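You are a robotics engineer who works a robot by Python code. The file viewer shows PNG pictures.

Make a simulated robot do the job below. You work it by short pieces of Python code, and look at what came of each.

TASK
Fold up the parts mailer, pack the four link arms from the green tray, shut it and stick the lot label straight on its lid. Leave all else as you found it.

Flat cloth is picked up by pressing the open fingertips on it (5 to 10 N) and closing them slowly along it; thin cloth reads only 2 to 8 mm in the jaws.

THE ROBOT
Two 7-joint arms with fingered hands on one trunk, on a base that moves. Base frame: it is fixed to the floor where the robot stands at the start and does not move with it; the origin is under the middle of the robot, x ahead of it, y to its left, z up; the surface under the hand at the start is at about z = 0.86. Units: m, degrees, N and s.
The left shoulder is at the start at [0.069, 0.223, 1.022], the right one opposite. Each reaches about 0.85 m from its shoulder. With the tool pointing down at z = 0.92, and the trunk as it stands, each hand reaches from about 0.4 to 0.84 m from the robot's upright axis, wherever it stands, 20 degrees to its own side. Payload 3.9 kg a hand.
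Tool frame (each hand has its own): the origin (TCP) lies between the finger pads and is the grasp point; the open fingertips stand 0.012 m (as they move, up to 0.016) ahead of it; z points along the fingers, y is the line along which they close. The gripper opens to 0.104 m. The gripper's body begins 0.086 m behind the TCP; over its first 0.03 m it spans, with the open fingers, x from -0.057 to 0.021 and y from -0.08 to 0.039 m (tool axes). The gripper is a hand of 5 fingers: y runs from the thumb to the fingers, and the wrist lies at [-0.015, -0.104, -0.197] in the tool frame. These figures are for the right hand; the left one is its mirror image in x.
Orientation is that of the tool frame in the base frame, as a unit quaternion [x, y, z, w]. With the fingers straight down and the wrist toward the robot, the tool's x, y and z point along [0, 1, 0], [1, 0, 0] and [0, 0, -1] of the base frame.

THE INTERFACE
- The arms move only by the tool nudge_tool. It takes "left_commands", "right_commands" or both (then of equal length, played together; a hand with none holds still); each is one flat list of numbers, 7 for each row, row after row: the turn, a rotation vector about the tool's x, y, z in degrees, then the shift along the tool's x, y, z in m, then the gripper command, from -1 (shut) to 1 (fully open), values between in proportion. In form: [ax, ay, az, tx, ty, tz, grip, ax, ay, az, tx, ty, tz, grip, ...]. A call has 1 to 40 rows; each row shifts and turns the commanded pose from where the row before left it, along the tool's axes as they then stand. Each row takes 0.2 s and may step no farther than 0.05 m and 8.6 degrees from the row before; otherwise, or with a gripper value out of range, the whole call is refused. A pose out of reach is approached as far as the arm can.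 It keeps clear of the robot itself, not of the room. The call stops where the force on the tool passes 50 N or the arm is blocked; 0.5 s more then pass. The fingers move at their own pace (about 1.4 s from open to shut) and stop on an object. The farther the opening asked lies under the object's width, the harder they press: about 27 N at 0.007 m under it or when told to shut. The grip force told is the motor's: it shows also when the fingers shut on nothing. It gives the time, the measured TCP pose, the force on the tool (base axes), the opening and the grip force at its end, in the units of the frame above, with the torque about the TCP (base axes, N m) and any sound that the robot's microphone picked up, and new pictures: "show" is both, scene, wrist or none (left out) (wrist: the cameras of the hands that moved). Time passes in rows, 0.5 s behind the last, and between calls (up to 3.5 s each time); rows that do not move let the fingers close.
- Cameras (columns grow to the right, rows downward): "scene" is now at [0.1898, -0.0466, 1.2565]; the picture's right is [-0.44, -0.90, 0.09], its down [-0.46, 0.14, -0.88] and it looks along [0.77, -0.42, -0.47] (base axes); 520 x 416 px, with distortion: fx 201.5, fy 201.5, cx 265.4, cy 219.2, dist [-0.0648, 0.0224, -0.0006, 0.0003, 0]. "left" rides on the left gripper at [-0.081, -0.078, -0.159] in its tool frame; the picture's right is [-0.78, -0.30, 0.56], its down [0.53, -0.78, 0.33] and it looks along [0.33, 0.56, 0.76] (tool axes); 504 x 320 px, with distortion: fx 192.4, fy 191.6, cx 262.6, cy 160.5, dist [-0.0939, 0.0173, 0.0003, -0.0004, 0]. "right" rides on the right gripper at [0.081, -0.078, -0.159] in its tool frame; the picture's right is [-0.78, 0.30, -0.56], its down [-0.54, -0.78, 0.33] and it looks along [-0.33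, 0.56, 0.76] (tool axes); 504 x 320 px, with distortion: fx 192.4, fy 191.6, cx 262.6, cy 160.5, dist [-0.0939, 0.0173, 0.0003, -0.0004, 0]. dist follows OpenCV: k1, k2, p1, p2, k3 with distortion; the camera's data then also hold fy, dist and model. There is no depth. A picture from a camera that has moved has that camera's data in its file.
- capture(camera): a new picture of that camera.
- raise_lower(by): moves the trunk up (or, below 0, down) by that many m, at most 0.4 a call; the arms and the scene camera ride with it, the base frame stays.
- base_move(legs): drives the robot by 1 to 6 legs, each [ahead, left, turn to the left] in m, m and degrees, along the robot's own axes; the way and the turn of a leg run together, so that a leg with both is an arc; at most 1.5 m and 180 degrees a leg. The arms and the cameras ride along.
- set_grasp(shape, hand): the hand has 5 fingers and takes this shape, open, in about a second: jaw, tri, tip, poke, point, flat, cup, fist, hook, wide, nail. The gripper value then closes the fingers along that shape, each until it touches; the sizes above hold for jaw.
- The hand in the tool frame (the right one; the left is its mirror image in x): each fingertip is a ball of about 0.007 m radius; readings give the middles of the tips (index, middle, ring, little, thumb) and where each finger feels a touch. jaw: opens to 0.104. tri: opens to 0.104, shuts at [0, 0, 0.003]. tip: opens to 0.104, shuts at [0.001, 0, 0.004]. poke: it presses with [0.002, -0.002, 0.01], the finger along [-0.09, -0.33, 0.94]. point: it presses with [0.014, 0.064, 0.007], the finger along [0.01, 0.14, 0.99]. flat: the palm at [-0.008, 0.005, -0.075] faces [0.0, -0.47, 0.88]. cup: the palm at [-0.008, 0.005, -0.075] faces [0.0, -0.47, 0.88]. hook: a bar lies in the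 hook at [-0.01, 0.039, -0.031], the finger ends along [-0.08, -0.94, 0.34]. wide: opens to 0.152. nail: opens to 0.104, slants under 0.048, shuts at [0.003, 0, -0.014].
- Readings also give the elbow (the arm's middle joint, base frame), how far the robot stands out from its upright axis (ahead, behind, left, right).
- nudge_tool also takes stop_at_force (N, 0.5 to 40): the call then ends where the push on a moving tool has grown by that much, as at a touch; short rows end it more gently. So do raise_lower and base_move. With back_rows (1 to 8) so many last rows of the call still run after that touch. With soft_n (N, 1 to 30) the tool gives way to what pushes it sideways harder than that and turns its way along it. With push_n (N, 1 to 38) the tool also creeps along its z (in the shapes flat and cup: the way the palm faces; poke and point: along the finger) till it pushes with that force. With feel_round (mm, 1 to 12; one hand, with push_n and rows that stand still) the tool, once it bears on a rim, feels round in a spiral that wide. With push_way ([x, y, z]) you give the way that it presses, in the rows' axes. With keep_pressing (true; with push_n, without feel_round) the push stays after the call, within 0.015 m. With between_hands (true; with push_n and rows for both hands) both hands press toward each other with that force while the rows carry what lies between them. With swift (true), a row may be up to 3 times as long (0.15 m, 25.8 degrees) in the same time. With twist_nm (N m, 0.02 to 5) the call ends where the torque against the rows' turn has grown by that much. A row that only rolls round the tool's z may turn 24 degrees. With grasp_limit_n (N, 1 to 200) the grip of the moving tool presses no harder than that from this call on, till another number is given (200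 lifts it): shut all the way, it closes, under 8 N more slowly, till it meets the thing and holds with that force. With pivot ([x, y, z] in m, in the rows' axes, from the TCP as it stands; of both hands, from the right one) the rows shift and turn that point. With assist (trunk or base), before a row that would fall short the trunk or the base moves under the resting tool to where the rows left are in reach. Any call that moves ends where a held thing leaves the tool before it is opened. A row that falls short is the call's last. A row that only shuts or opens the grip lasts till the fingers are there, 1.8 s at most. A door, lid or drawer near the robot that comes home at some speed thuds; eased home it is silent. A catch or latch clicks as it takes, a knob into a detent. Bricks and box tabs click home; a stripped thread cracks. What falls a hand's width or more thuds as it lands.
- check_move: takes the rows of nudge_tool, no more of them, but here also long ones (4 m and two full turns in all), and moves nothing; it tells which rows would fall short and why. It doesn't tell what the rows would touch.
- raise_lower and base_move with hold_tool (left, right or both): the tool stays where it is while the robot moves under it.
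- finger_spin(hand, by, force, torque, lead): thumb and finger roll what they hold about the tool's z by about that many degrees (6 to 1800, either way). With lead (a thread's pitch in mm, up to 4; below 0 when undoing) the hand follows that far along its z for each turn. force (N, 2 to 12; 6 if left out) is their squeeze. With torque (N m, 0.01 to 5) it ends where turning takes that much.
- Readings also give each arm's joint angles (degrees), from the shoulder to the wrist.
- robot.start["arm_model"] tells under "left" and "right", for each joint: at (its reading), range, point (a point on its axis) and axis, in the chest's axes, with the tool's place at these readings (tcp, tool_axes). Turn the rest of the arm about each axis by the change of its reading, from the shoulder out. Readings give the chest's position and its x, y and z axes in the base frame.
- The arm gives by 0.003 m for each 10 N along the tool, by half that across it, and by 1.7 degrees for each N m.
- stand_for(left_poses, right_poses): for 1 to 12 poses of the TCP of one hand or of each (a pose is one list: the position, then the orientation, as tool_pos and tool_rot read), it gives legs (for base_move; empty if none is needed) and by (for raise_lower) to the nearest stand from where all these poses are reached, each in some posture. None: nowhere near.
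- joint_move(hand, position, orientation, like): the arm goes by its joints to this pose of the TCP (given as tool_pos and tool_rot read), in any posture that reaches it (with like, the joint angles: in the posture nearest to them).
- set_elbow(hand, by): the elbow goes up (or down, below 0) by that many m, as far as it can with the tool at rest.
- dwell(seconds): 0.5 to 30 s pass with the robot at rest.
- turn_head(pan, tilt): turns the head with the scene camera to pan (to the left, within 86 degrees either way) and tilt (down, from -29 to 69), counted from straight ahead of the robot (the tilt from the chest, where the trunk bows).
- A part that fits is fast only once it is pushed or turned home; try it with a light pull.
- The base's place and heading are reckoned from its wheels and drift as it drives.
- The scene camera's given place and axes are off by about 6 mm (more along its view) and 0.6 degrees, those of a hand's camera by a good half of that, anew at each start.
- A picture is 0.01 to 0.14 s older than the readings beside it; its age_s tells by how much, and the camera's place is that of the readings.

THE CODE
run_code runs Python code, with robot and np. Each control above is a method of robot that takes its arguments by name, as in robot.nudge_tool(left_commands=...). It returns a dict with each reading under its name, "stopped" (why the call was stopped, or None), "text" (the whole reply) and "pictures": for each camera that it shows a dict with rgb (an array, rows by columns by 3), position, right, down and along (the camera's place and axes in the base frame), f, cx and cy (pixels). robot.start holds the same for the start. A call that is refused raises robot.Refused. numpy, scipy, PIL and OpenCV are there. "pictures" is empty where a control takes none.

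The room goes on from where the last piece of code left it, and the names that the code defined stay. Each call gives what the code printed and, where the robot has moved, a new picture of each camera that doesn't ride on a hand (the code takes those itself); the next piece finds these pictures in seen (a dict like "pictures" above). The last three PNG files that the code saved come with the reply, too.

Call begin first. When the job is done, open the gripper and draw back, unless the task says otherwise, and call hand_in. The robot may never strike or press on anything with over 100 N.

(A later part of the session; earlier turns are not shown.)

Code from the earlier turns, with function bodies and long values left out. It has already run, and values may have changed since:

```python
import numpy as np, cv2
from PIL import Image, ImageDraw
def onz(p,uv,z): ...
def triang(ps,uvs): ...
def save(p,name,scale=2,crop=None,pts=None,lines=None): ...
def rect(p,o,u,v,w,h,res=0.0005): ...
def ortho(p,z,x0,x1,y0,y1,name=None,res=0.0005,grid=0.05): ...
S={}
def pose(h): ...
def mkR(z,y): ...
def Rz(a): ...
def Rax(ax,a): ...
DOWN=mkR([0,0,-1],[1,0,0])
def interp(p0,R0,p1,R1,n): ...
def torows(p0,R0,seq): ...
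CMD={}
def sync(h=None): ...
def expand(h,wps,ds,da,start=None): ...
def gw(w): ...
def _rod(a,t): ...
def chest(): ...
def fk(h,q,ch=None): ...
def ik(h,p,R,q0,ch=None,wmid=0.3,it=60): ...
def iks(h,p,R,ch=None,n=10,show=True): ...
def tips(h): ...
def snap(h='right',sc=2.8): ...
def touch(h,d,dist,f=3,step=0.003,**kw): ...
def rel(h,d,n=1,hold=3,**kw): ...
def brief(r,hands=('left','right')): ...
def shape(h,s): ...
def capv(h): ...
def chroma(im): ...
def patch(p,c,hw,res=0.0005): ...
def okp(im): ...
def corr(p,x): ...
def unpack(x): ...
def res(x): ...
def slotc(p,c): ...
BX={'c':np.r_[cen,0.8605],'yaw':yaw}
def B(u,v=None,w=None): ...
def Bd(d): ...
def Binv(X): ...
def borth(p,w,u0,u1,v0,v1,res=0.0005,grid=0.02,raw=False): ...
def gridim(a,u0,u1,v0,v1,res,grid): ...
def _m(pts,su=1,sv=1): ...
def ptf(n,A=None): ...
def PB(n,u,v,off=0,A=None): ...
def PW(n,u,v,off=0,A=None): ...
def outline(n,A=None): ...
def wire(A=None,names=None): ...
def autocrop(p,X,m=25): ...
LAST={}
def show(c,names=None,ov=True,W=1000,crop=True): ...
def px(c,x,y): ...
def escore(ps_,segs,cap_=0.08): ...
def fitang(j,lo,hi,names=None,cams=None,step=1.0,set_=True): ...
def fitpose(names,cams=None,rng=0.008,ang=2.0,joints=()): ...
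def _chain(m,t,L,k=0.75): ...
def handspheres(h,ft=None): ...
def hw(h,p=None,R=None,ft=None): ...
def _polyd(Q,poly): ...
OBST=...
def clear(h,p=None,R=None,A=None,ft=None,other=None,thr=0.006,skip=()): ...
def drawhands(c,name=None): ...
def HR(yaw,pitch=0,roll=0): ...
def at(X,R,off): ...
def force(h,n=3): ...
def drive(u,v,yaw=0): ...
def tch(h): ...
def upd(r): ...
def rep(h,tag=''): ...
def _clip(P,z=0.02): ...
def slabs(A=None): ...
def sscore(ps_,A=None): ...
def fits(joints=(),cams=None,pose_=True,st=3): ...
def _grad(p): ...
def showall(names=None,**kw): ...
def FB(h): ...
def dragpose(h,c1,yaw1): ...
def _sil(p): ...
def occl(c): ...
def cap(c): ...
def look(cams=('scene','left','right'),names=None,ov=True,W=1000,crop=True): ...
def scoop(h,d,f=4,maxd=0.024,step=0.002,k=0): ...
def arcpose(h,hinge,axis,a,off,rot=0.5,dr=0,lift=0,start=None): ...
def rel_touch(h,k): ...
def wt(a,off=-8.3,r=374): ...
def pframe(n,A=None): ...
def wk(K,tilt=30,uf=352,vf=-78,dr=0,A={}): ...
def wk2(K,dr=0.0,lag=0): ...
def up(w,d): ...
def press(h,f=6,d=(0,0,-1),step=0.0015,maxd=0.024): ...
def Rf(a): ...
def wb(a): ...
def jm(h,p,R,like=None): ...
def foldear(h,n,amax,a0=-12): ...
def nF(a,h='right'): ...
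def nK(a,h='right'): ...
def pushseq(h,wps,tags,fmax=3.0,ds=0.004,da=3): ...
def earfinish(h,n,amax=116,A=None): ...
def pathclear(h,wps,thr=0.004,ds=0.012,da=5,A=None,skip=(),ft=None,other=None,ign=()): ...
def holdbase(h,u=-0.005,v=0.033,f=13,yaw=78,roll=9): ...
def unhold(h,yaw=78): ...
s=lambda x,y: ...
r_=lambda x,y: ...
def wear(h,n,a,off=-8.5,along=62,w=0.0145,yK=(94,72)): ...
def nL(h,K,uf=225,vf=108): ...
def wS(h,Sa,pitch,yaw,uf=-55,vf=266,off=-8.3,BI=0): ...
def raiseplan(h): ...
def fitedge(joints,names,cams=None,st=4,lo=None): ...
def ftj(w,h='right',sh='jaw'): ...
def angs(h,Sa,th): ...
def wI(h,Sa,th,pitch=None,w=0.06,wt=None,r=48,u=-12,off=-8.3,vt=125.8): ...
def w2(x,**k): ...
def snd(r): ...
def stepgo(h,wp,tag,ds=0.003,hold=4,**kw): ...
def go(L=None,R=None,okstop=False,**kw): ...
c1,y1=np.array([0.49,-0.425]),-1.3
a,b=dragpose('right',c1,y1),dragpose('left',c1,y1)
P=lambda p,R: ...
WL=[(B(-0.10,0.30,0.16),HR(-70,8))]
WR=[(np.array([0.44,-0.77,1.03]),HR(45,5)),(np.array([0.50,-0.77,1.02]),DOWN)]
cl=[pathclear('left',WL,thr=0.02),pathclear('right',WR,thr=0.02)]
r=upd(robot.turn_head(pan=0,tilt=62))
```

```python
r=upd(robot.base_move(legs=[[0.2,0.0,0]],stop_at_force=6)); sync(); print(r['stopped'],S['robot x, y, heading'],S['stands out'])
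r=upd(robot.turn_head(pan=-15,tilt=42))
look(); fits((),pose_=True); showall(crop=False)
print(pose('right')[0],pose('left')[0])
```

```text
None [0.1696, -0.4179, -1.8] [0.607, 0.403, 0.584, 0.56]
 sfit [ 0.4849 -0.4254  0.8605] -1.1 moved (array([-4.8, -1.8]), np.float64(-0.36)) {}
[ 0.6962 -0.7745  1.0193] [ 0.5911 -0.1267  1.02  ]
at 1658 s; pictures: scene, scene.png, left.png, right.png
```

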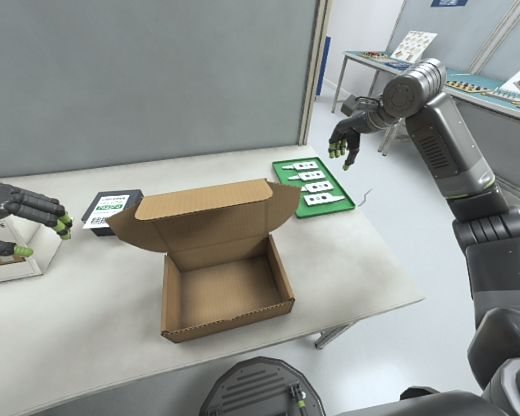

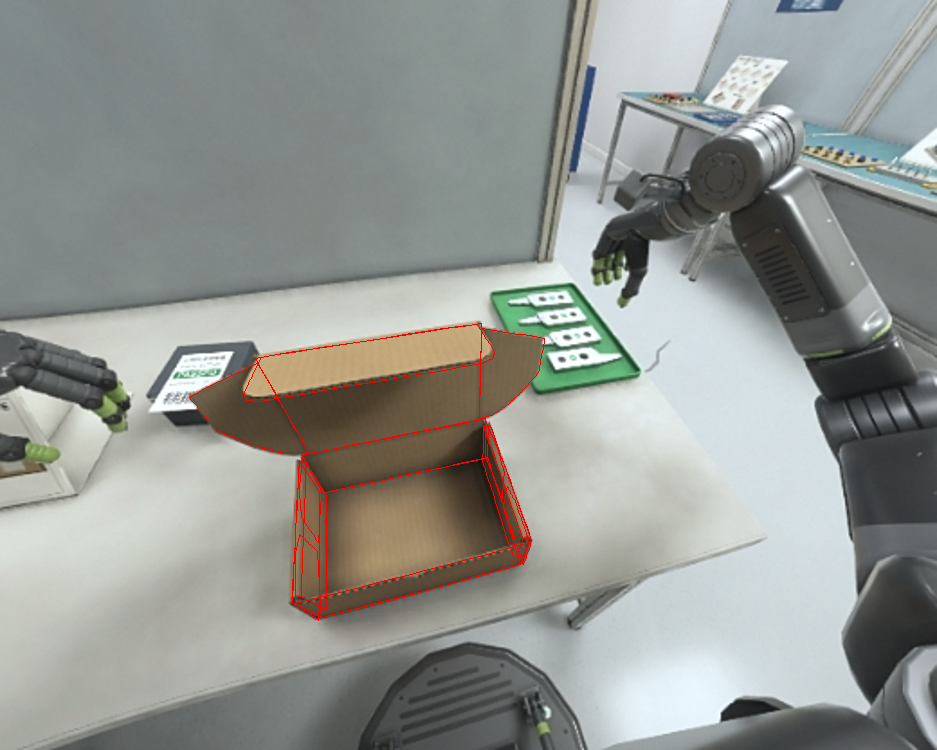

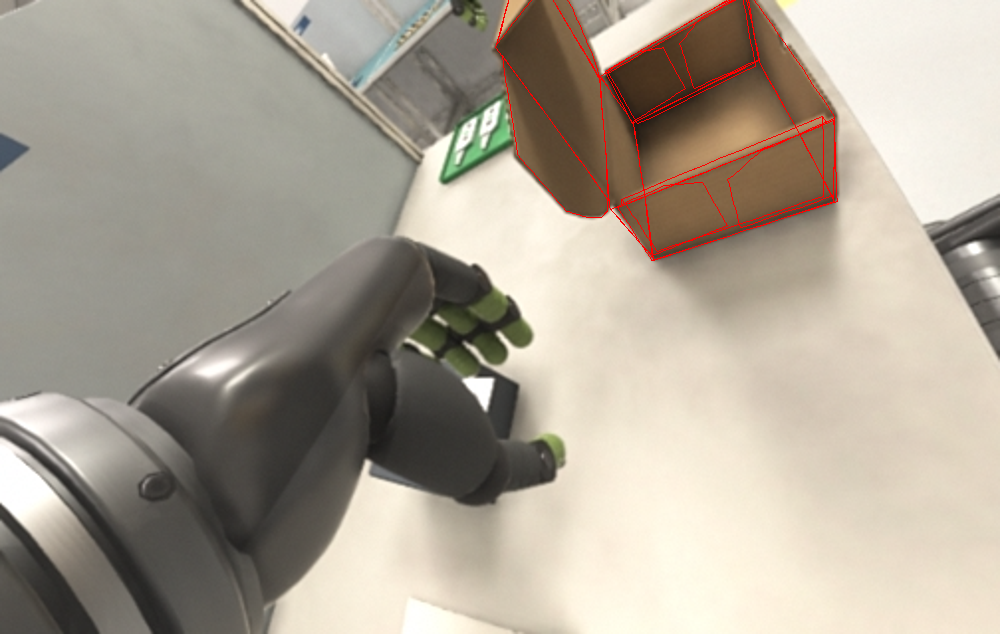

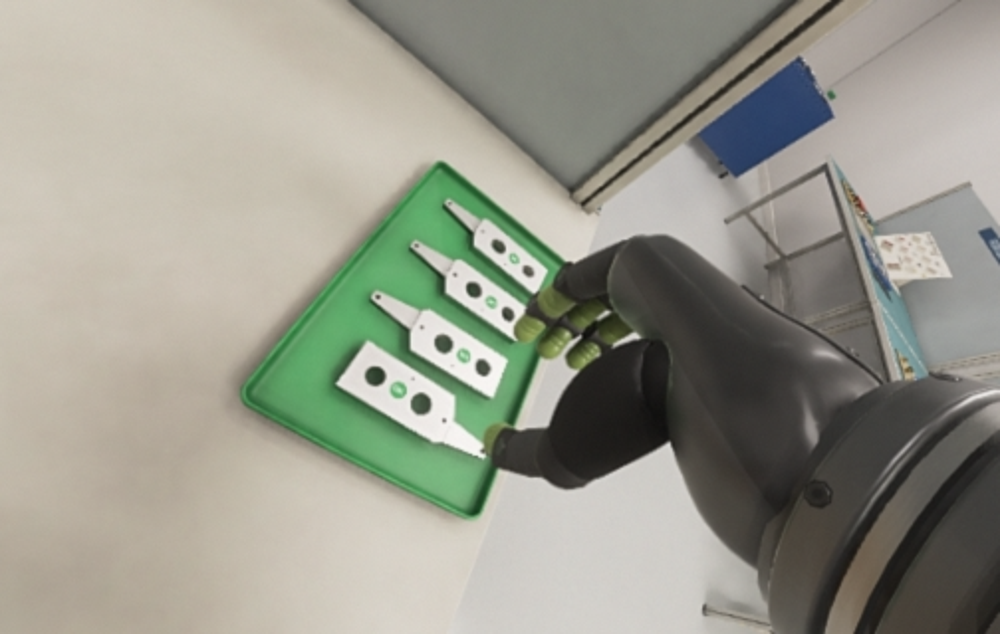

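```python
PICS=[LAST['right']]
for p_,R_ in (([0.72,-0.82,0.96],DOWN),([0.80,-0.82,0.96],DOWN),([0.86,-0.82,0.96],Rax([0,1,0],-8)*DOWN)):
    go(R=(np.array(p_),R_),ds=0.02,quiet=True,free=True,hold=2); PICS.append(cap('right'))
def stickers(p):
    a=np.asarray(p['rgb']).astype(np.float32); wh=(a.min(2)>150).astype(np.uint8)
    g=((a[...,1]>a[...,0]+25)).astype(np.uint8); g=cv2.morphologyEx(g,cv2.MORPH_CLOSE,np.ones((3,3)))
    n,lab,st,c=cv2.connectedComponentsWithStats(g); out=[]
    for i in range(1,n):
        if 12<st[i,4]<400:
            m=(lab==i).astype(np.uint8); ring=cv2.dilate(m,np.ones((5,5)))-m
            if (wh*ring).sum()>0.6*ring.sum(): out.append(c[i])
    return out
cl_={}
for k,p in enumerate(PICS):
    for uv in stickers(p):
        X=onz(p,uv,0.875)[0]; i=int(round((X[0]-0.72)/0.064)); cl_.setdefault(i,[]).append((p,uv,X))
for i in sorted(cl_):
    L=cl_[i]; print(i,[np.round(x[2][:2],4).tolist() for x in L])
    if len(L)>1: print('   ',triang([x[0] for x in L],[x[1] for x in L]))
save(PICS[1],'a.png',2); save(PICS[3],'b.png',2)
```

```text
0 [[0.7073, -0.7489], [0.7075, -0.749], [0.7062, -0.7494]]
    (array([ 0.7065, -0.7489,  0.8777]), [0.0005193963491198485, 0.0002309042691544563, 0.0004853992921769883])
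1 [[0.7632, -0.786], [0.7636, -0.786], [0.7626, -0.7869], [0.7617, -0.7867]]
    (array([ 0.7619, -0.7857,  0.8781]), [0.0006890323716338604, 0.0003071287722122484, 0.0005906980454289362, 0.0004317984887371448])
2 [[0.8287, -0.7884], [0.8298, -0.7884], [0.8295, -0.7895], [0.8282, -0.7895]]
    (array([ 0.828 , -0.7885,  0.8769]), [0.0007755265194910846, 0.0005456401135947815, 0.0007604326035066277, 0.0006550762169787327])
3 [[0.8949, -0.791], [0.8953, -0.7906], [0.8959, -0.7919], [0.8938, -0.7918]]
    (array([ 0.8929, -0.7907,  0.8775]), [0.0005210390070063106, 0.0006058910047715116, 0.0010343914670312168, 0.000783907021091734])
at 1662 s; pictures: scene, a.png, b.png
```

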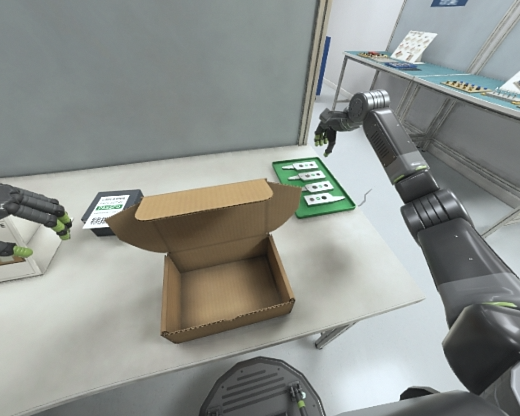

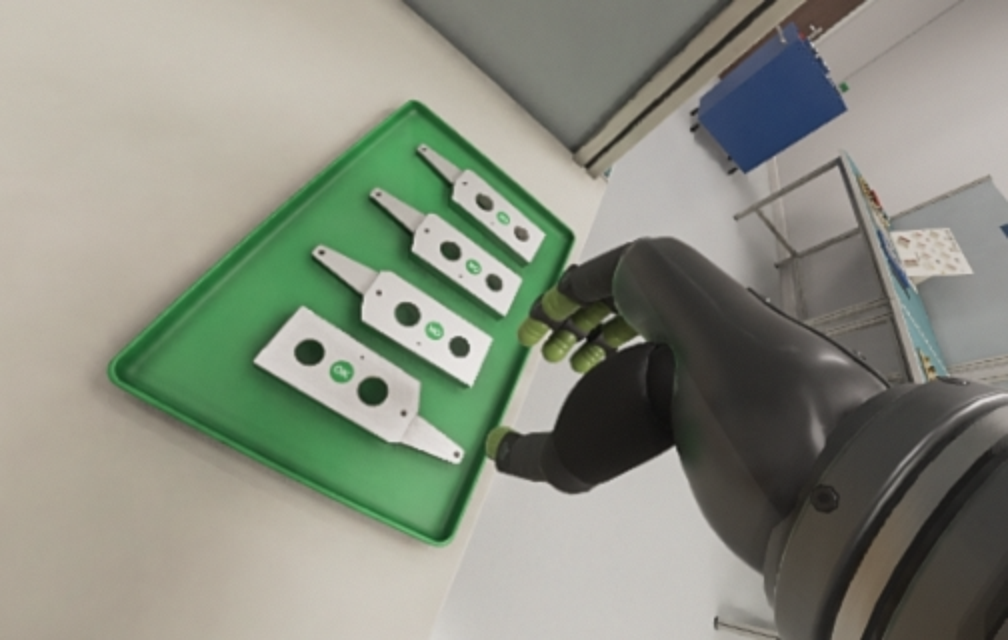

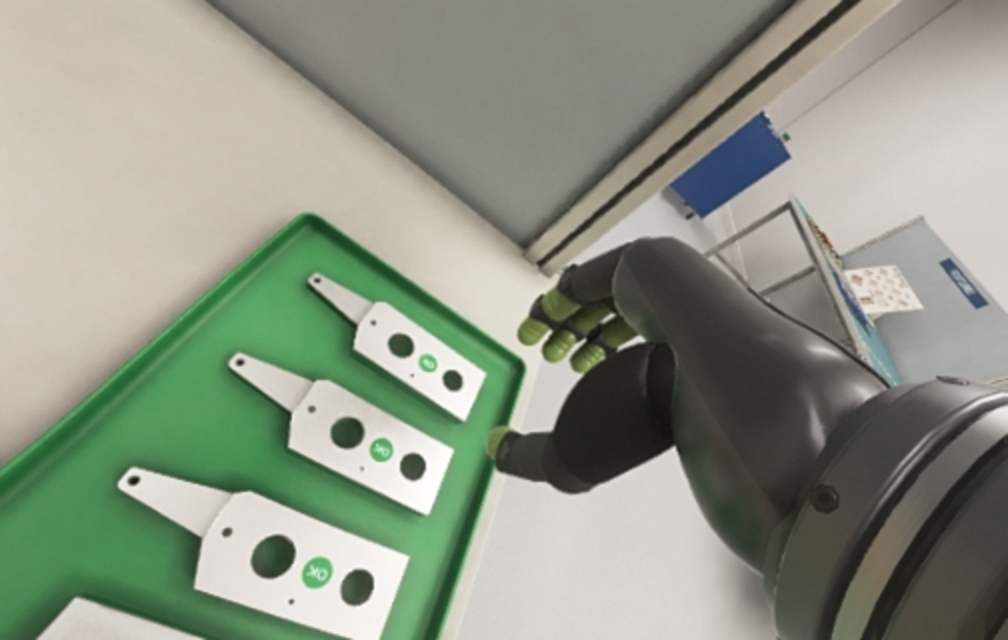

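```python
a=ortho(PICS[1],0.8775,0.64,0.96,-0.88,-0.64,res=0.0004,grid=0.02); b=ortho(PICS[3],0.8775,0.64,0.96,-0.88,-0.64,res=0.0004,grid=0.02)
im=Image.new('RGB',(a.width*2,a.height)); im.paste(a,(0,0)); im.paste(b,(a.width,0)); im.save('o.png')
def partfit(p,c):
    res=0.0003; x0,x1,y0,y1=c[0]-0.033,c[0]+0.033,c[1]-0.11,c[1]+0.11
    a=rect(p,[x1,y1,0.8775],[0,-1,0],[-1,0,0],y1-y0,x1-x0,res).astype(np.float32)
    m=((a.min(2)>140)&(a[...,1]-a[...,0]<12)).astype(np.uint8); m=cv2.morphologyEx(m,cv2.MORPH_OPEN,np.ones((5,5)))
    cs,_=cv2.findContours(m,cv2.RETR_EXTERNAL,cv2.CHAIN_APPROX_NONE); cc=[k for k in cs if cv2.pointPolygonTest(k,(a.shape[1]/2,a.shape[0]/2),False)>=0][0]
    f=np.zeros_like(m); cv2.drawContours(f,[cc],-1,1,-1); body=cv2.morphologyEx(f,cv2.MORPH_OPEN,cv2.getStructuringElement(cv2.MORPH_ELLIPSE,(91,91)))
    out={}
    for nm,M in (('all',f),('body',body)):
        k=max(cv2.findContours(M,cv2.RETR_EXTERNAL,cv2.CHAIN_APPROX_NONE)[0],key=cv2.contourArea)[:,0]; Pw=np.c_[x1-k[:,1]*res,y1-k[:,0]*res].astype(np.float32)
        (cx,cy),(w_,h_),an=cv2.minAreaRect(Pw*1000)
        if w_>h_: w_,h_,an=h_,w_,an-90
        out[nm]=(round(cx,1),round(cy,1),round(w_,1),round(h_,1),round((an+90)%180-90,1))
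    return out
ST=[np.array(x) for x in ([0.7065,-0.7489],[0.7619,-0.7857],[0.828,-0.7885],[0.8929,-0.7907])]
for i,c in enumerate(ST):
    for k in (1,2,3):
        try: print(i,k,partfit(PICS[k],c))
        except Exception as e: pass
```

```text
0 1 {'all': (705.6, -773.7, 41.6, 132.3, -2.9), 'body': (706.5, -756.1, 41.6, 96.6, -3.0)}
0 2 {'all': (705.4, -774.5, 42.2, 133.9, -2.8), 'body': (706.3, -756.8, 42.2, 98.1, -2.8)}
1 1 {'all': (761.9, -760.2, 41.2, 131.9, -0.5), 'body': (761.7, -778.0, 41.2, 95.5, -0.5)}
1 2 {'all': (762.1, -760.5, 41.8, 134.2, -0.4), 'body': (762.0, -778.3, 41.8, 97.9, -0.4)}
1 3 {'all': (761.9, -760.5, 41.5, 133.1, -0.4), 'body': (761.8, -778.6, 41.5, 96.7, -0.4)}
2 1 {'all': (827.4, -762.7, 41.0, 131.3, -0.8), 'body': (827.2, -781.0, 41.0, 94.7, -0.8)}
2 2 {'all': (828.5, -763.2, 41.4, 133.2, -1.3), 'body': (828.0, -781.1, 41.4, 97.0, -1.3)}
2 3 {'all': (827.8, -763.3, 41.3, 132.8, -1.5), 'body': (827.4, -781.1, 41.3, 96.4, -1.5)}
3 1 {'all': (893.4, -767.2, 40.5, 127.1, -4.6), 'body': (891.9, -783.8, 40.4, 93.3, -4.2)}
3 2 {'all': (894.9, -765.7, 41.0, 133.2, -4.1), 'body': (893.5, -783.9, 40.6, 96.1, -4.5)}
3 3 {'all': (893.6, -766.0, 40.9, 132.1, -4.7), 'body': (892.1, -784.0, 40.8, 95.8, -4.7)}
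at 1662 s; pictures: o.png
```

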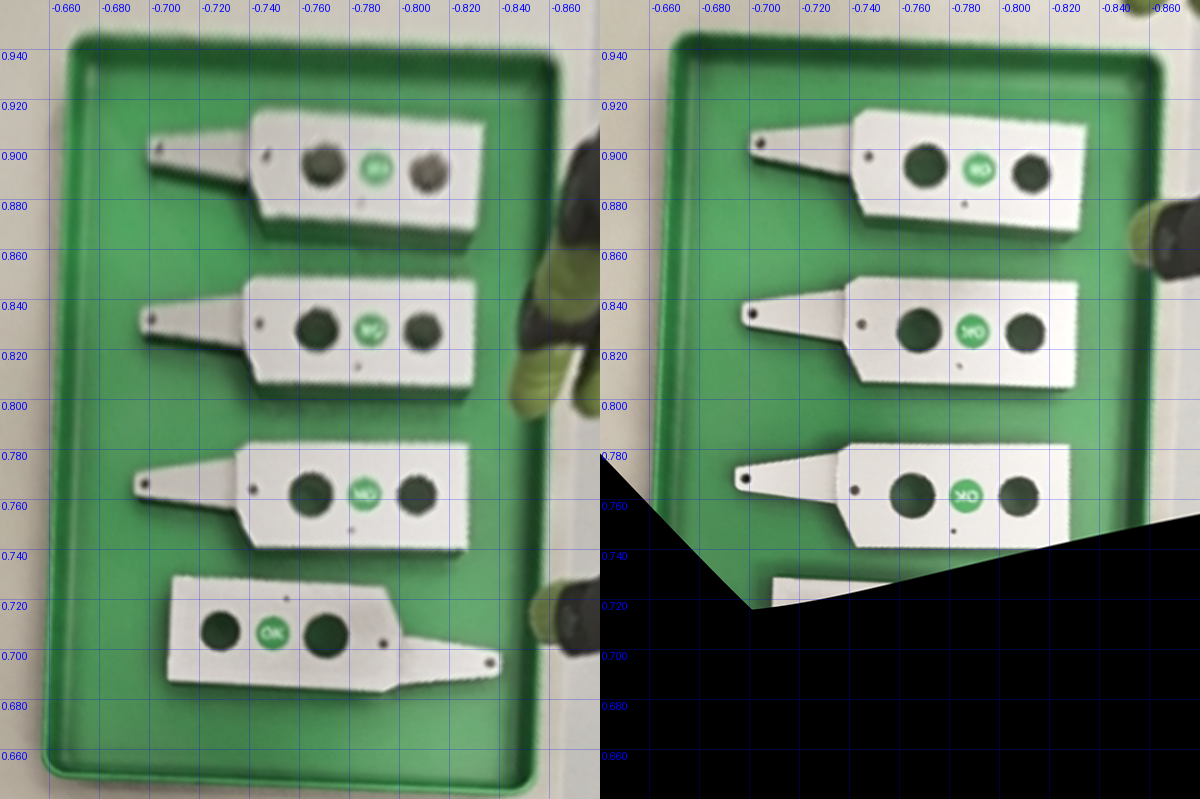

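```python
h='right'
OBST['tray']=(np.array([0.796,-0.763,0.868]),-2,np.array([0.148,0.10,0.009]))
shape('right','tri'); go(R=(None,None,gw(0.048)),quiet=True,hold=5); print(np.array(S['right_fingertips']))
PARTS={3:([0.8925,-0.780],-4.3),2:([0.8277,-0.777],-1.2),1:([0.7618,-0.7743],-0.5),0:([0.7062,-0.760],-2.9)}
def carry(c,R,u,v=-0.016,w=0.03):
    Rb=HR(0)
    return [(np.r_[c,0.97],R),(np.array([0.62,-0.76,0.975]),R),(B(-0.02,-0.32,0.112),HR(12)),(B(-0.02,v,0.112),Rb),(B(min(u,0.0),v,0.08),Rb),(B(u,v,w),Rb)]
c,a=PARTS[3]; R=Rz(a)*DOWN
W=[(np.r_[c,0.93],R),(np.r_[c,0.875],R)]+carry(c,R,0.016,w=0.014)
print(pathclear(h,W,thr=0.015,ign=('tray',)))
go(R=W,check=True)
q=S['right_joint angles']
for w in W:
    q,e,mg,pts=ik(h,*w,q); print(np.round(q),round(mg),round(e,4),np.round(pts[3],2))
```

```text
[[ 0.0091  0.0309  0.0041]
 [-0.009   0.0319  0.0037]
 [-0.0255 -0.0065 -0.0545]
 [-0.036  -0.0076 -0.0622]
 [-0.0003 -0.0309  0.0032]]
{'table': (3, 'index3', '10/92'), 'K': (3, 'middle1', '91/92'), 'lid': (12, 'middle1', '89/92'), 'base': (0, 'index3', '91/92')}
CHECK: right hand would fall short: row 24, 25, 26, 27, 28, 29, 30, 31, 32, 33, 34, 35, 36, 37, 38, 39, 40 (row 24: joint 4 at its end (1 is at the shoulder); short by 0.018 m and 2.0 degrees; another posture of the arm reaches the last pose; with assist the robot looks for a place from which the rows are in reach)
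[ 85.  26. -48.  37.  50. -67.   6.] 35 0.0 [ 0.49 -0.78  1.07]
[ 81.  26. -51.  36.  52. -60.   7.] 34 0.0 [ 0.49 -0.78  1.05]
[ 91.  26. -55.  35.  56. -68.   7.] 33 0.0 [ 0.49 -0.78  1.1 ]
[ 84.  75. -64. 120.  68. -79.  47.] 24 0.0 [ 0.29 -0.95  1.1 ]
[ 75. 107. -56. 144.  86. -61.  33.] 0 0.0163 [ 0.11 -0.96  1.15]
[128.  15. -98. 140.  79. -87. 124.] 4 0.0 [ 0.47 -0.72  1.28]
[ 120.   16. -102.  138.   71.  -88.  123.] 6 0.0 [ 0.49 -0.72  1.24]
[ 105.   16. -106.  136.   55.  -93.  122.] 8 0.0 [ 0.51 -0.72  1.16]
at 1666 s; pictures: scene
```

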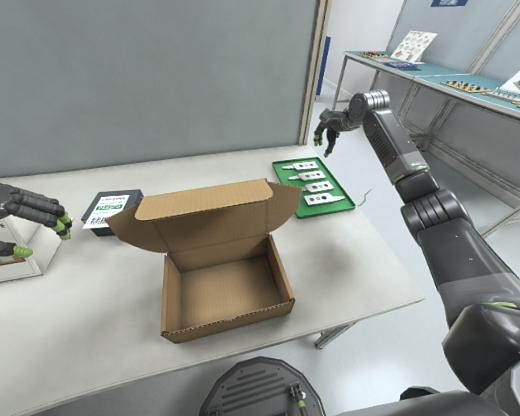

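```python
def goto(h,p,R,g=None,n=2,**kw):
    k=h[0].upper()
    go(**{k:(p,R,g)},quiet=True,free=True,hold=1,**kw)
    for i in range(n):
        if np.linalg.norm(pose(h)[0]-p)<0.001: break
        go(**{k:(p,R)},quiet=True,free=True,hold=2)
def hover(i):
    c,a=PARTS[i]; R=Rz(a)*DOWN
    go(R=[(np.r_[c,0.94],R)],ds=0.02,quiet=True,free=True)
    goto('right',np.r_[c,0.897],R,ds=0.01)
    p=cap('right'); T=tips('right'); print(pose('right')[0],np.round(T[[0,1,4]],4).tolist())
    P=np.array([[*T[j][:2],0.8775] for j in (0,1,4)])
    save(p,'right.png',4,(170,110,370,290),pts=P); return p
p=hover(3)
```

```text
[ 0.8919 -0.7806  0.8971] [[0.9234, -0.7738, 0.8928], [0.923, -0.792, 0.8932], [0.861, -0.7786, 0.8941]]
at 1669 s; pictures: scene, right.png
```

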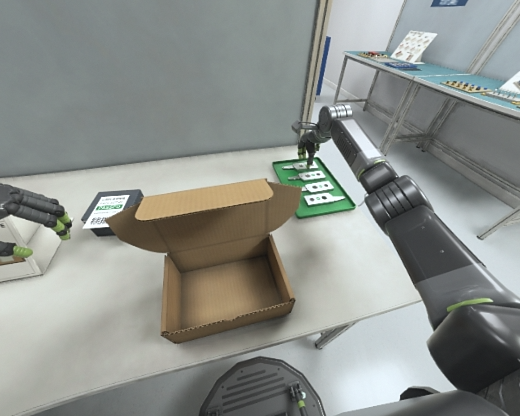

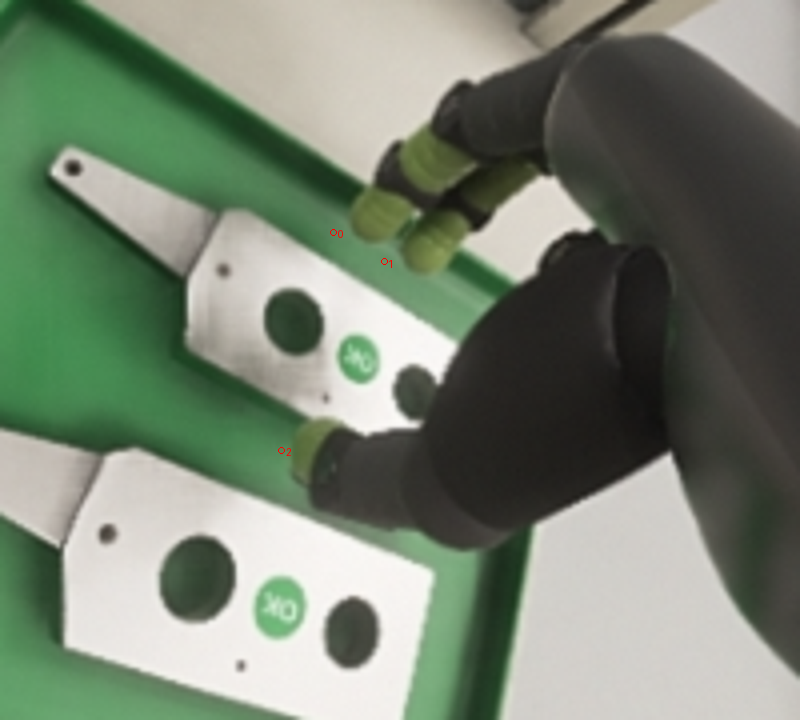

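```python
def descend(zt=0.870):
    p,R=CMD['right']
    r=go(R=(np.r_[p[:2],p[2]-(pose('right')[0][2]-zt)],R),ds=0.002,quiet=True,stop_at_force=2.5)
    print('z',pose('right')[0],r['stopped'],S['right_touch']); return r
r=descend()
z=pose(h)[0][2]
assert z<0.878
p,R=CMD[h]; go(R=(np.r_[p[:2],max(z+0.0012,0.8745)],R),quiet=True,hold=2,okstop=True); print(pose(h)[0],S['right_mean force'])
r=go(R=(None,None,gw(0.028)),quiet=True,hold=7,grasp_limit_n=18); print(S['right_gripper_width'],S['right_finger_force'],S['right_mean force'],S['right_touch'])
p=cap('right'); save(p,'right.png',4,(170,110,370,290))
```

```text
r err [-0.0002  0.0009  0.0062] 0.2deg
t=1672.8 stopped=stopped in row 14 (right hand): the force on the tool changed by as much as was asked; the commanded pose now lies on the row's line, as far along as the tool got
 r p=[ 0.8919 -0.7795  0.8762] F=[-0.2  0.7  1.2] w=0.0482 gf=0.0 q=[ 78.  24. -40.  38.  43. -64.   5.]
  | right_touch: [[0.0119, 0.0314, 0.0119], -, -, -, -]
z [ 0.8919 -0.7795  0.8762] stopped in row 14 (right hand): the force on the tool changed by as much as was asked; the commanded pose now lies on the row's line, as far along as the tool got [[0.0119, 0.0314, 0.0119], None, None, None, None]
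[ 0.8908 -0.7785  0.8769] [0.18, -0.1, -0.13]
0.0354 18.0 [-0.08, -0.31, -0.01] [[0.009, 0.0212, 0.0036], [-0.0078, 0.0214, 0.004], None, None, [-0.0003, -0.0208, 0.0032]]
at 1675 s; pictures: scene, right.png
```

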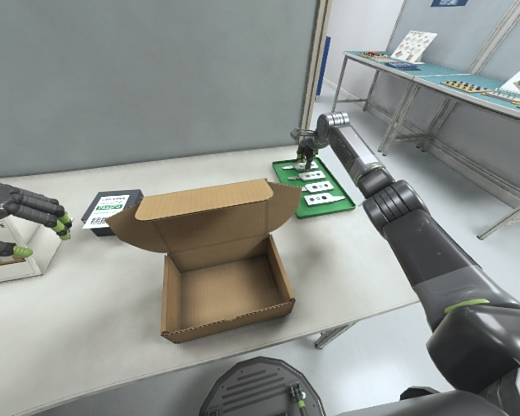

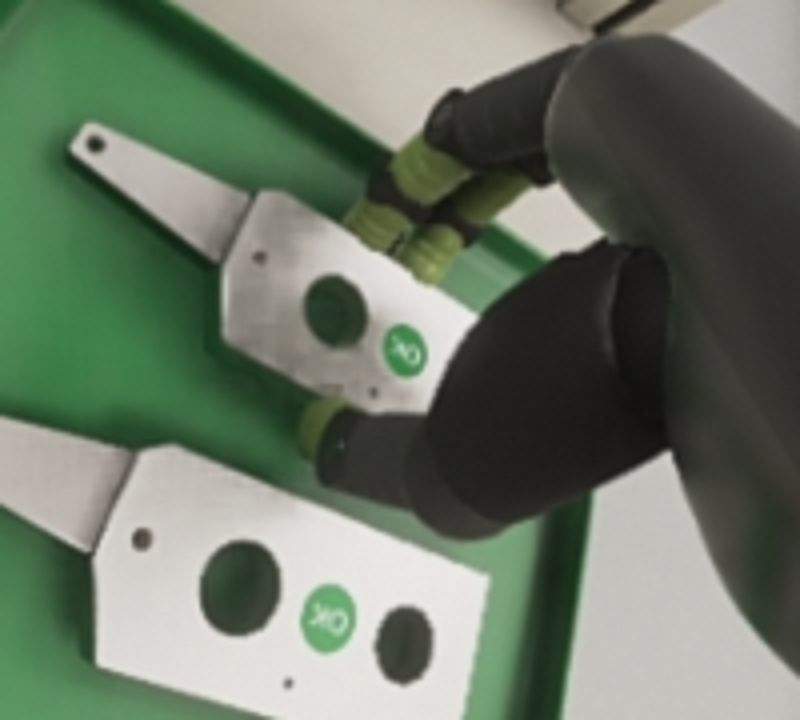

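```python
p,R=CMD[h]
go(R=(p+[0,0,0.012],R),ds=0.003,quiet=True,hold=4); print(pose(h)[0],S['right_mean force'],S['right_gripper_width'],S['right_torque'])
go(R=(p+[0,0,0.05],R),ds=0.008,quiet=True,hold=5); print(pose(h)[0],S['right_mean force'],S['right_gripper_width'],S['right_touch'])
pc=cap('right'); save(pc,'right.png',4,(170,110,370,290))
pc=cap('scene'); save(pc,'scene.png',7,(260,110,380,220))
```

```text
[ 0.8932 -0.78    0.8881] [-0.15, 0.0, -1.11] 0.0351 [-0.01, 0.01, 0.01]
[ 0.8919 -0.78    0.9261] [0.04, -0.05, -1.11] 0.0351 [[0.0092, 0.021, 0.004], [-0.0088, 0.0217, 0.0036], None, None, [0.0012, -0.0213, 0.002]]
at 1679 s; pictures: scene, right.png, scene.png
```

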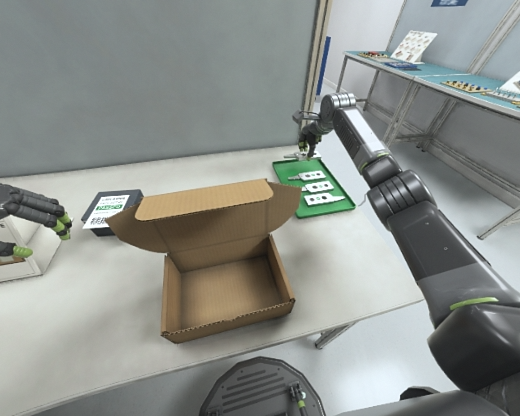

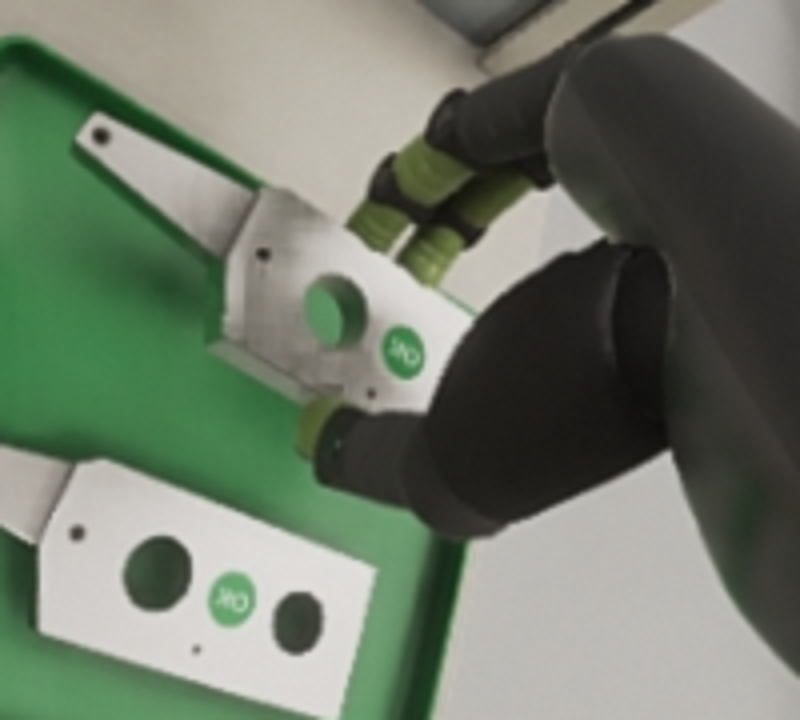

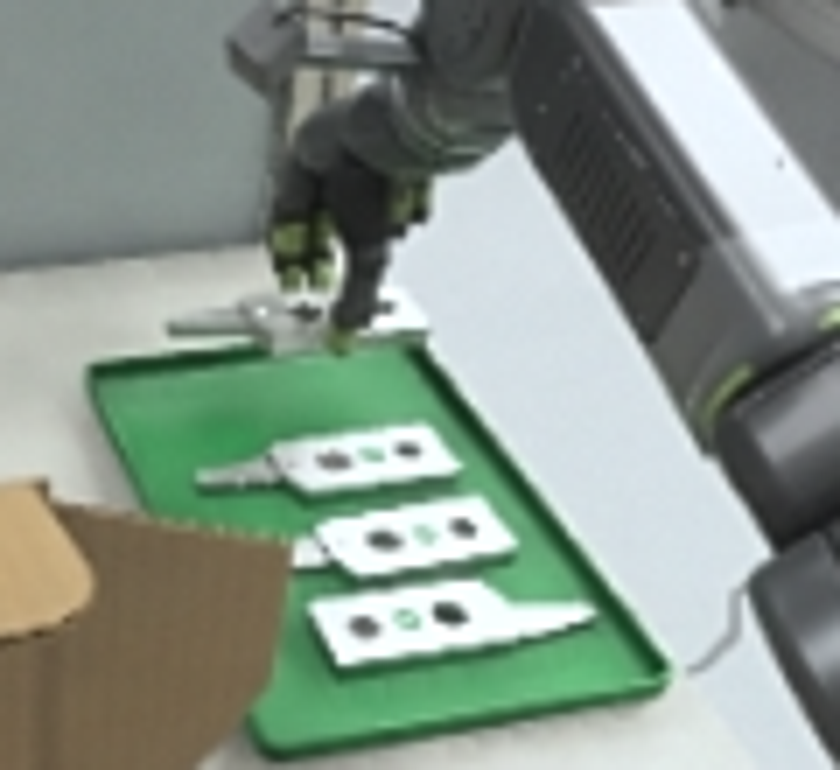

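```python
go(R=[(np.array([0.88,-0.775,0.96]),R),(np.array([0.76,-0.765,0.975]),DOWN)],ds=0.02,quiet=True)
r=upd(robot.base_move(legs=[[-0.13,0.0,0]])); sync(); print(r['stopped'],S['robot x, y, heading'],pose(h)[0],S['right_gripper_width'])
r=upd(robot.turn_head(pan=-8,tilt=40))
look(); fits((),pose_=True); showall()
def carry(u,v=-0.016,w=0.03):
    Rb=HR(0)
    return [(B(-0.02,-0.32,0.114),HR(8)),(B(-0.02,v,0.114),Rb),(B(min(u,0.0),v,0.08),Rb),(B(u,v,w),Rb)]
W=carry(0.012)
print(pathclear(h,W,thr=0.02,ign=('tray',))); go(R=W,check=True)
q=S['right_joint angles']
for w in W:
    q,e,mg,pts=ik(h,*w,q); print(np.round(q),round(mg),round(e,4),np.round(pts[3],2))
```

```text
None [0.0367, -0.413, -1.6] [ 0.6313 -0.7622  0.9727] 0.035
 sfit [ 0.488  -0.427   0.8605] -1.01 moved (array([ 3.2, -1.5]), np.float64(0.09)) {}
{'K': (12, 'middle1', '49/50'), 'lid': (16, 'middle1', '48/50'), 'base': (16, 'index3', '49/50'), 'table': (19, 'index3', '49/50')}
CHECK: every row is in reach
[ 67.  78. -45. 125.  74. -76.  35.] 19 0.0 [ 0.14 -0.96  1.08]
[116.  23. -98. 120.  69. -85.  98.] 24 0.0 [ 0.36 -0.76  1.21]
[109.  23. -98. 117.  62. -85.  96.] 27 0.0 [ 0.37 -0.76  1.18]
[ 99.  23. -97. 115.  53. -85.  95.] 29 0.0 [ 0.37 -0.76  1.12]
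at 1684 s; pictures: scene, scene.png, left.png, right.png
```

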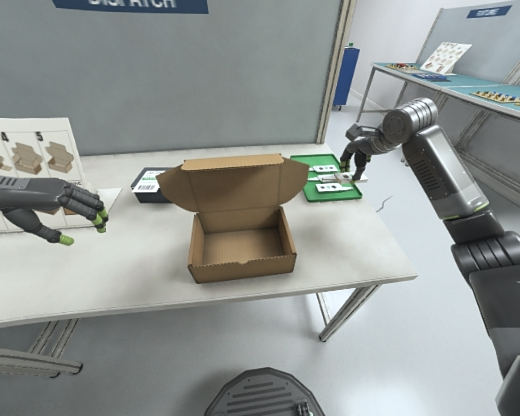

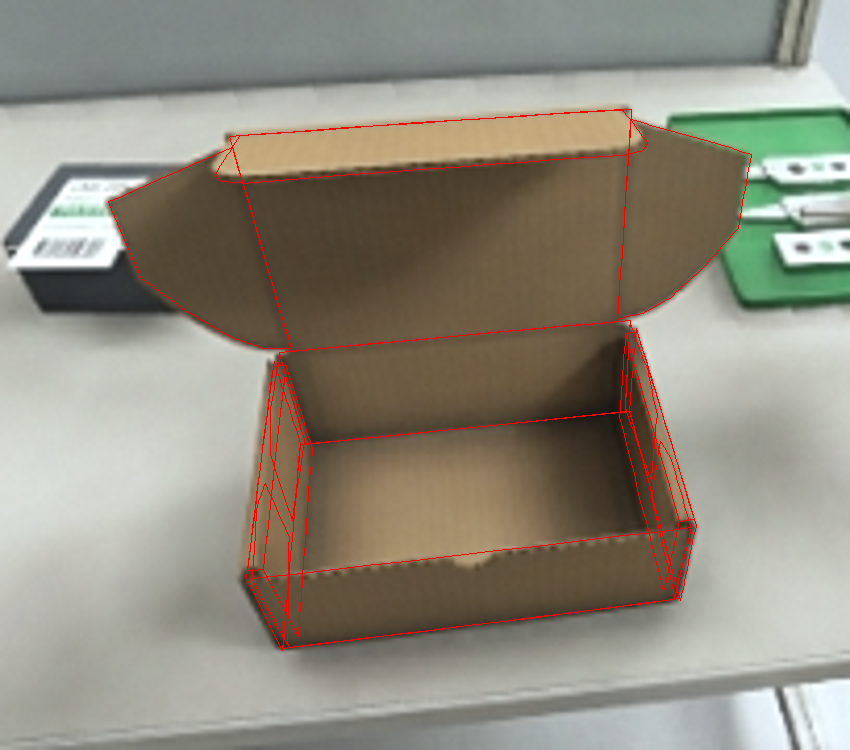

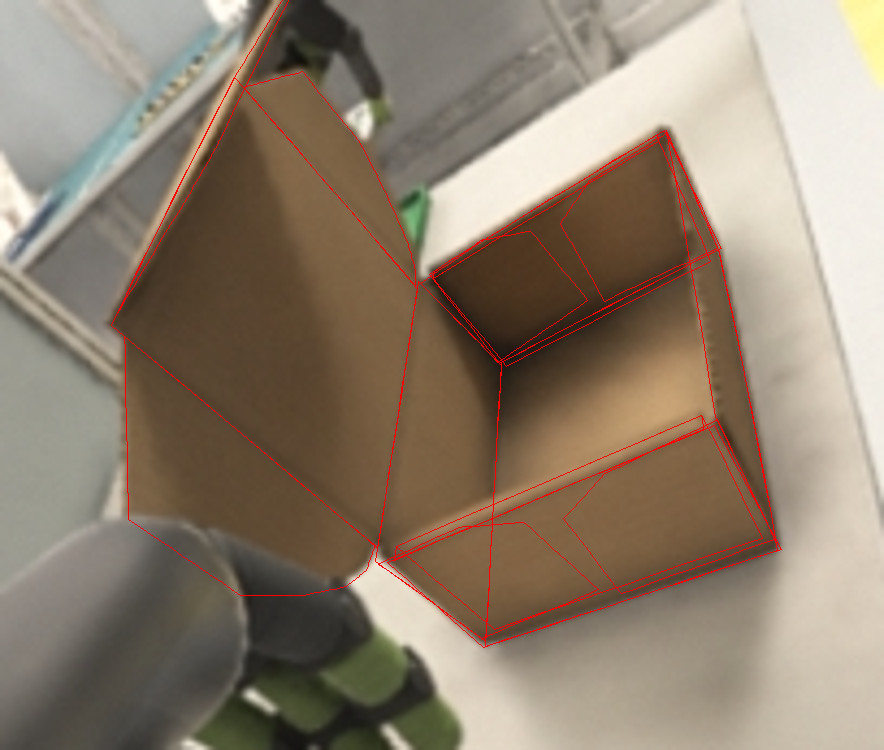

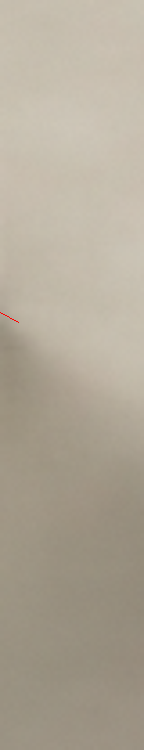

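```python
go(R=W[:2],ds=0.02,quiet=True,free=True,hold=1); rep(h); print(S['right_joint angles'],S['right_elbow'])
look(); fits((),pose_=True)
W=carry(0.012)
r=go(R=W[2:],ds=0.008,quiet=True,free=True,hold=1,stop_at_force=3); rep(h)
look(); showall()
```

```text
r tcp [-18. -14. 115.] F(box) [ 0.1 -0.7 -1.2] idx [  5.  -6. 111.] th [-44. -14. 113.] touch ['i', 'm', 't']
[98.5, 22.3, -79.4, 119.3, 60.5, -101.3, 90.3] [0.377, -0.7516, 1.1251]
 sfit [ 0.4879 -0.4246  0.8605] -0.9 moved (array([-0.2,  2.3]), np.float64(0.11)) {}
 r tcp [ 13. -16.  29.] F(box) [-0.3  0.4 -0.7] idx [37. -8. 25.] th [-13. -15.  27.] touch ['i', 'm', 't']
at 1694 s; pictures: scene, scene.png, left.png, right.png
```

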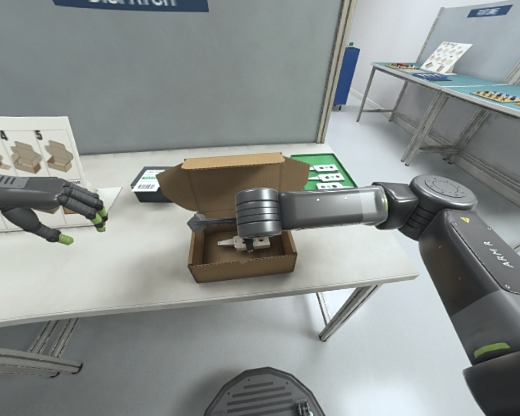

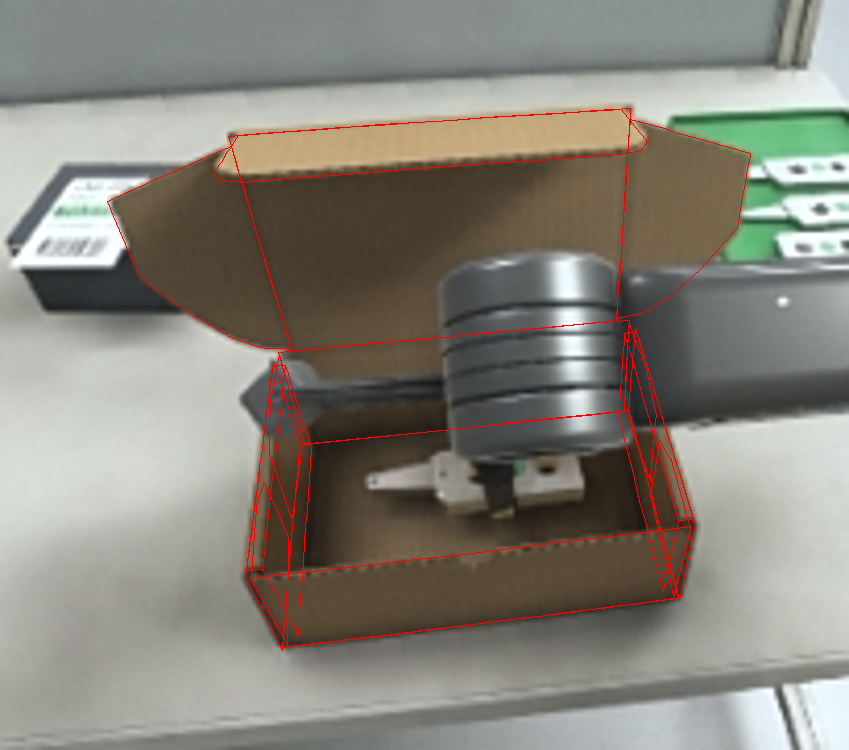

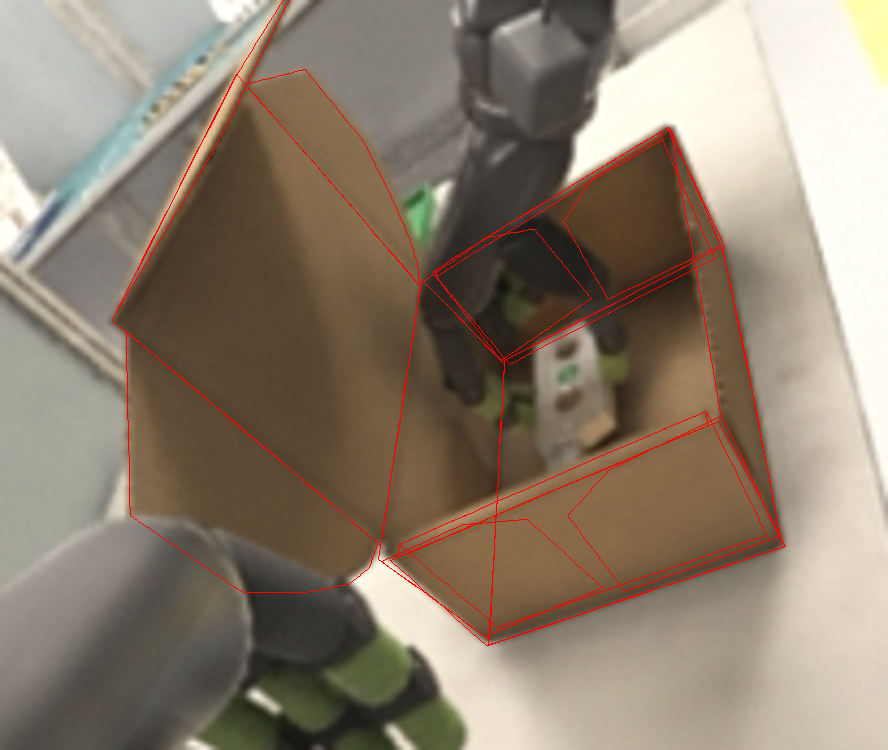

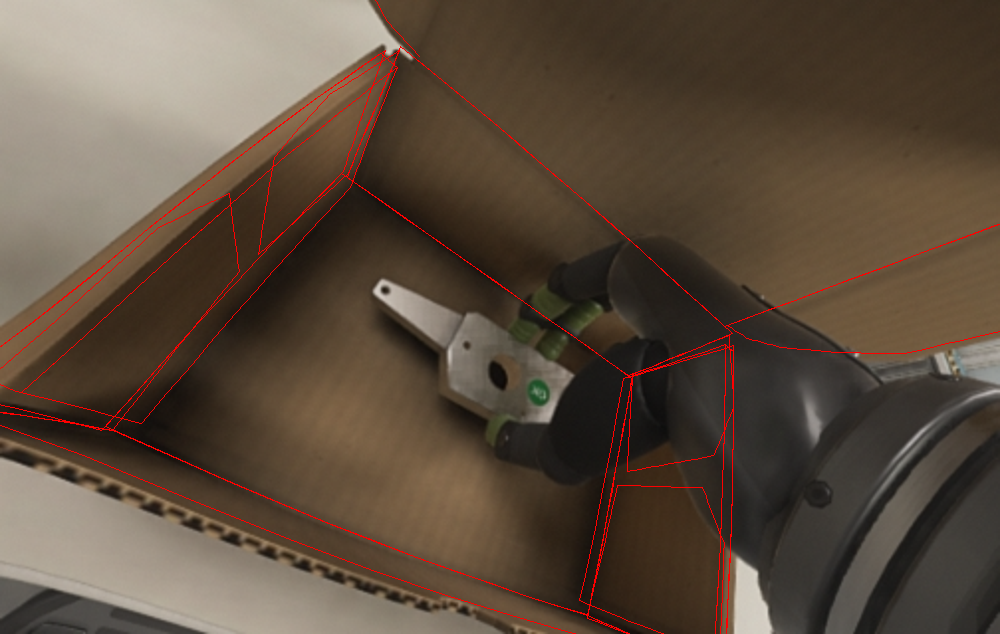

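```python
def setdown(wexp,f=3.0,wopen=0.05):
    p,R=CMD['right']; dz=Binv(pose('right')[0])[2]-(wexp-0.004)
    r=go(R=(p-[0,0,dz],R),ds=0.002,quiet=True,stop_at_force=f); rep('right','down')
    w=Binv(pose('right')[0])[2]
    assert r['stopped'] and abs(w-wexp)<0.005,(w,r['stopped'])
    r=go(R=(None,None,gw(wopen)),quiet=True,hold=5,okstop=True); rep('right','open')
    p,R=CMD['right']; go(R=(p+[0,0,0.002],R),quiet=True,hold=1,okstop=True)
    r=go(R=(p+Bd([-0.002,0,0.025]),R),ds=0.005,quiet=True,hold=1); rep('right','up')
setdown(0.0155)
p=cap('right'); save(p,'right.png',3,(120,60,400,300))
```

```text
r err [-0.0025  0.0006  0.0033] 0.1deg
t=1696.7 stopped=stopped in row 9 (right hand): the force on the tool changed by as much as was asked; the commanded pose now lies on the row's line, as far along as the tool got
 r p=[ 0.4979 -0.44    0.8755] F=[-0.7  0.9 -0.1] w=0.0352 gf=18.5 q=[ 89.  23. -89. 115.  47. -91.  90.]
  | right_touch: [[0.0089, 0.021, 0.004], [-0.0083, 0.0206, 0.0033], -, -, [-0.0004, -0.0208, 0.0032]]
down r tcp [ 10. -15.  15.] F(box) [-0.7  0.9 -0.1] idx [35. -7. 10.] th [-16. -15.  12.] touch ['i', 'm', 't']
open r tcp [ 10. -15.  15.] F(box) [ 0.1 -0.   0.4] idx [43. -6. 10.] th [-22. -15.  11.] touch []
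up r tcp [  9. -16.  40.] F(box) [0.4 0.1 0.2] idx [41. -7. 35.] th [-24. -16.  36.] touch []
at 1702 s; pictures: scene, right.png
```

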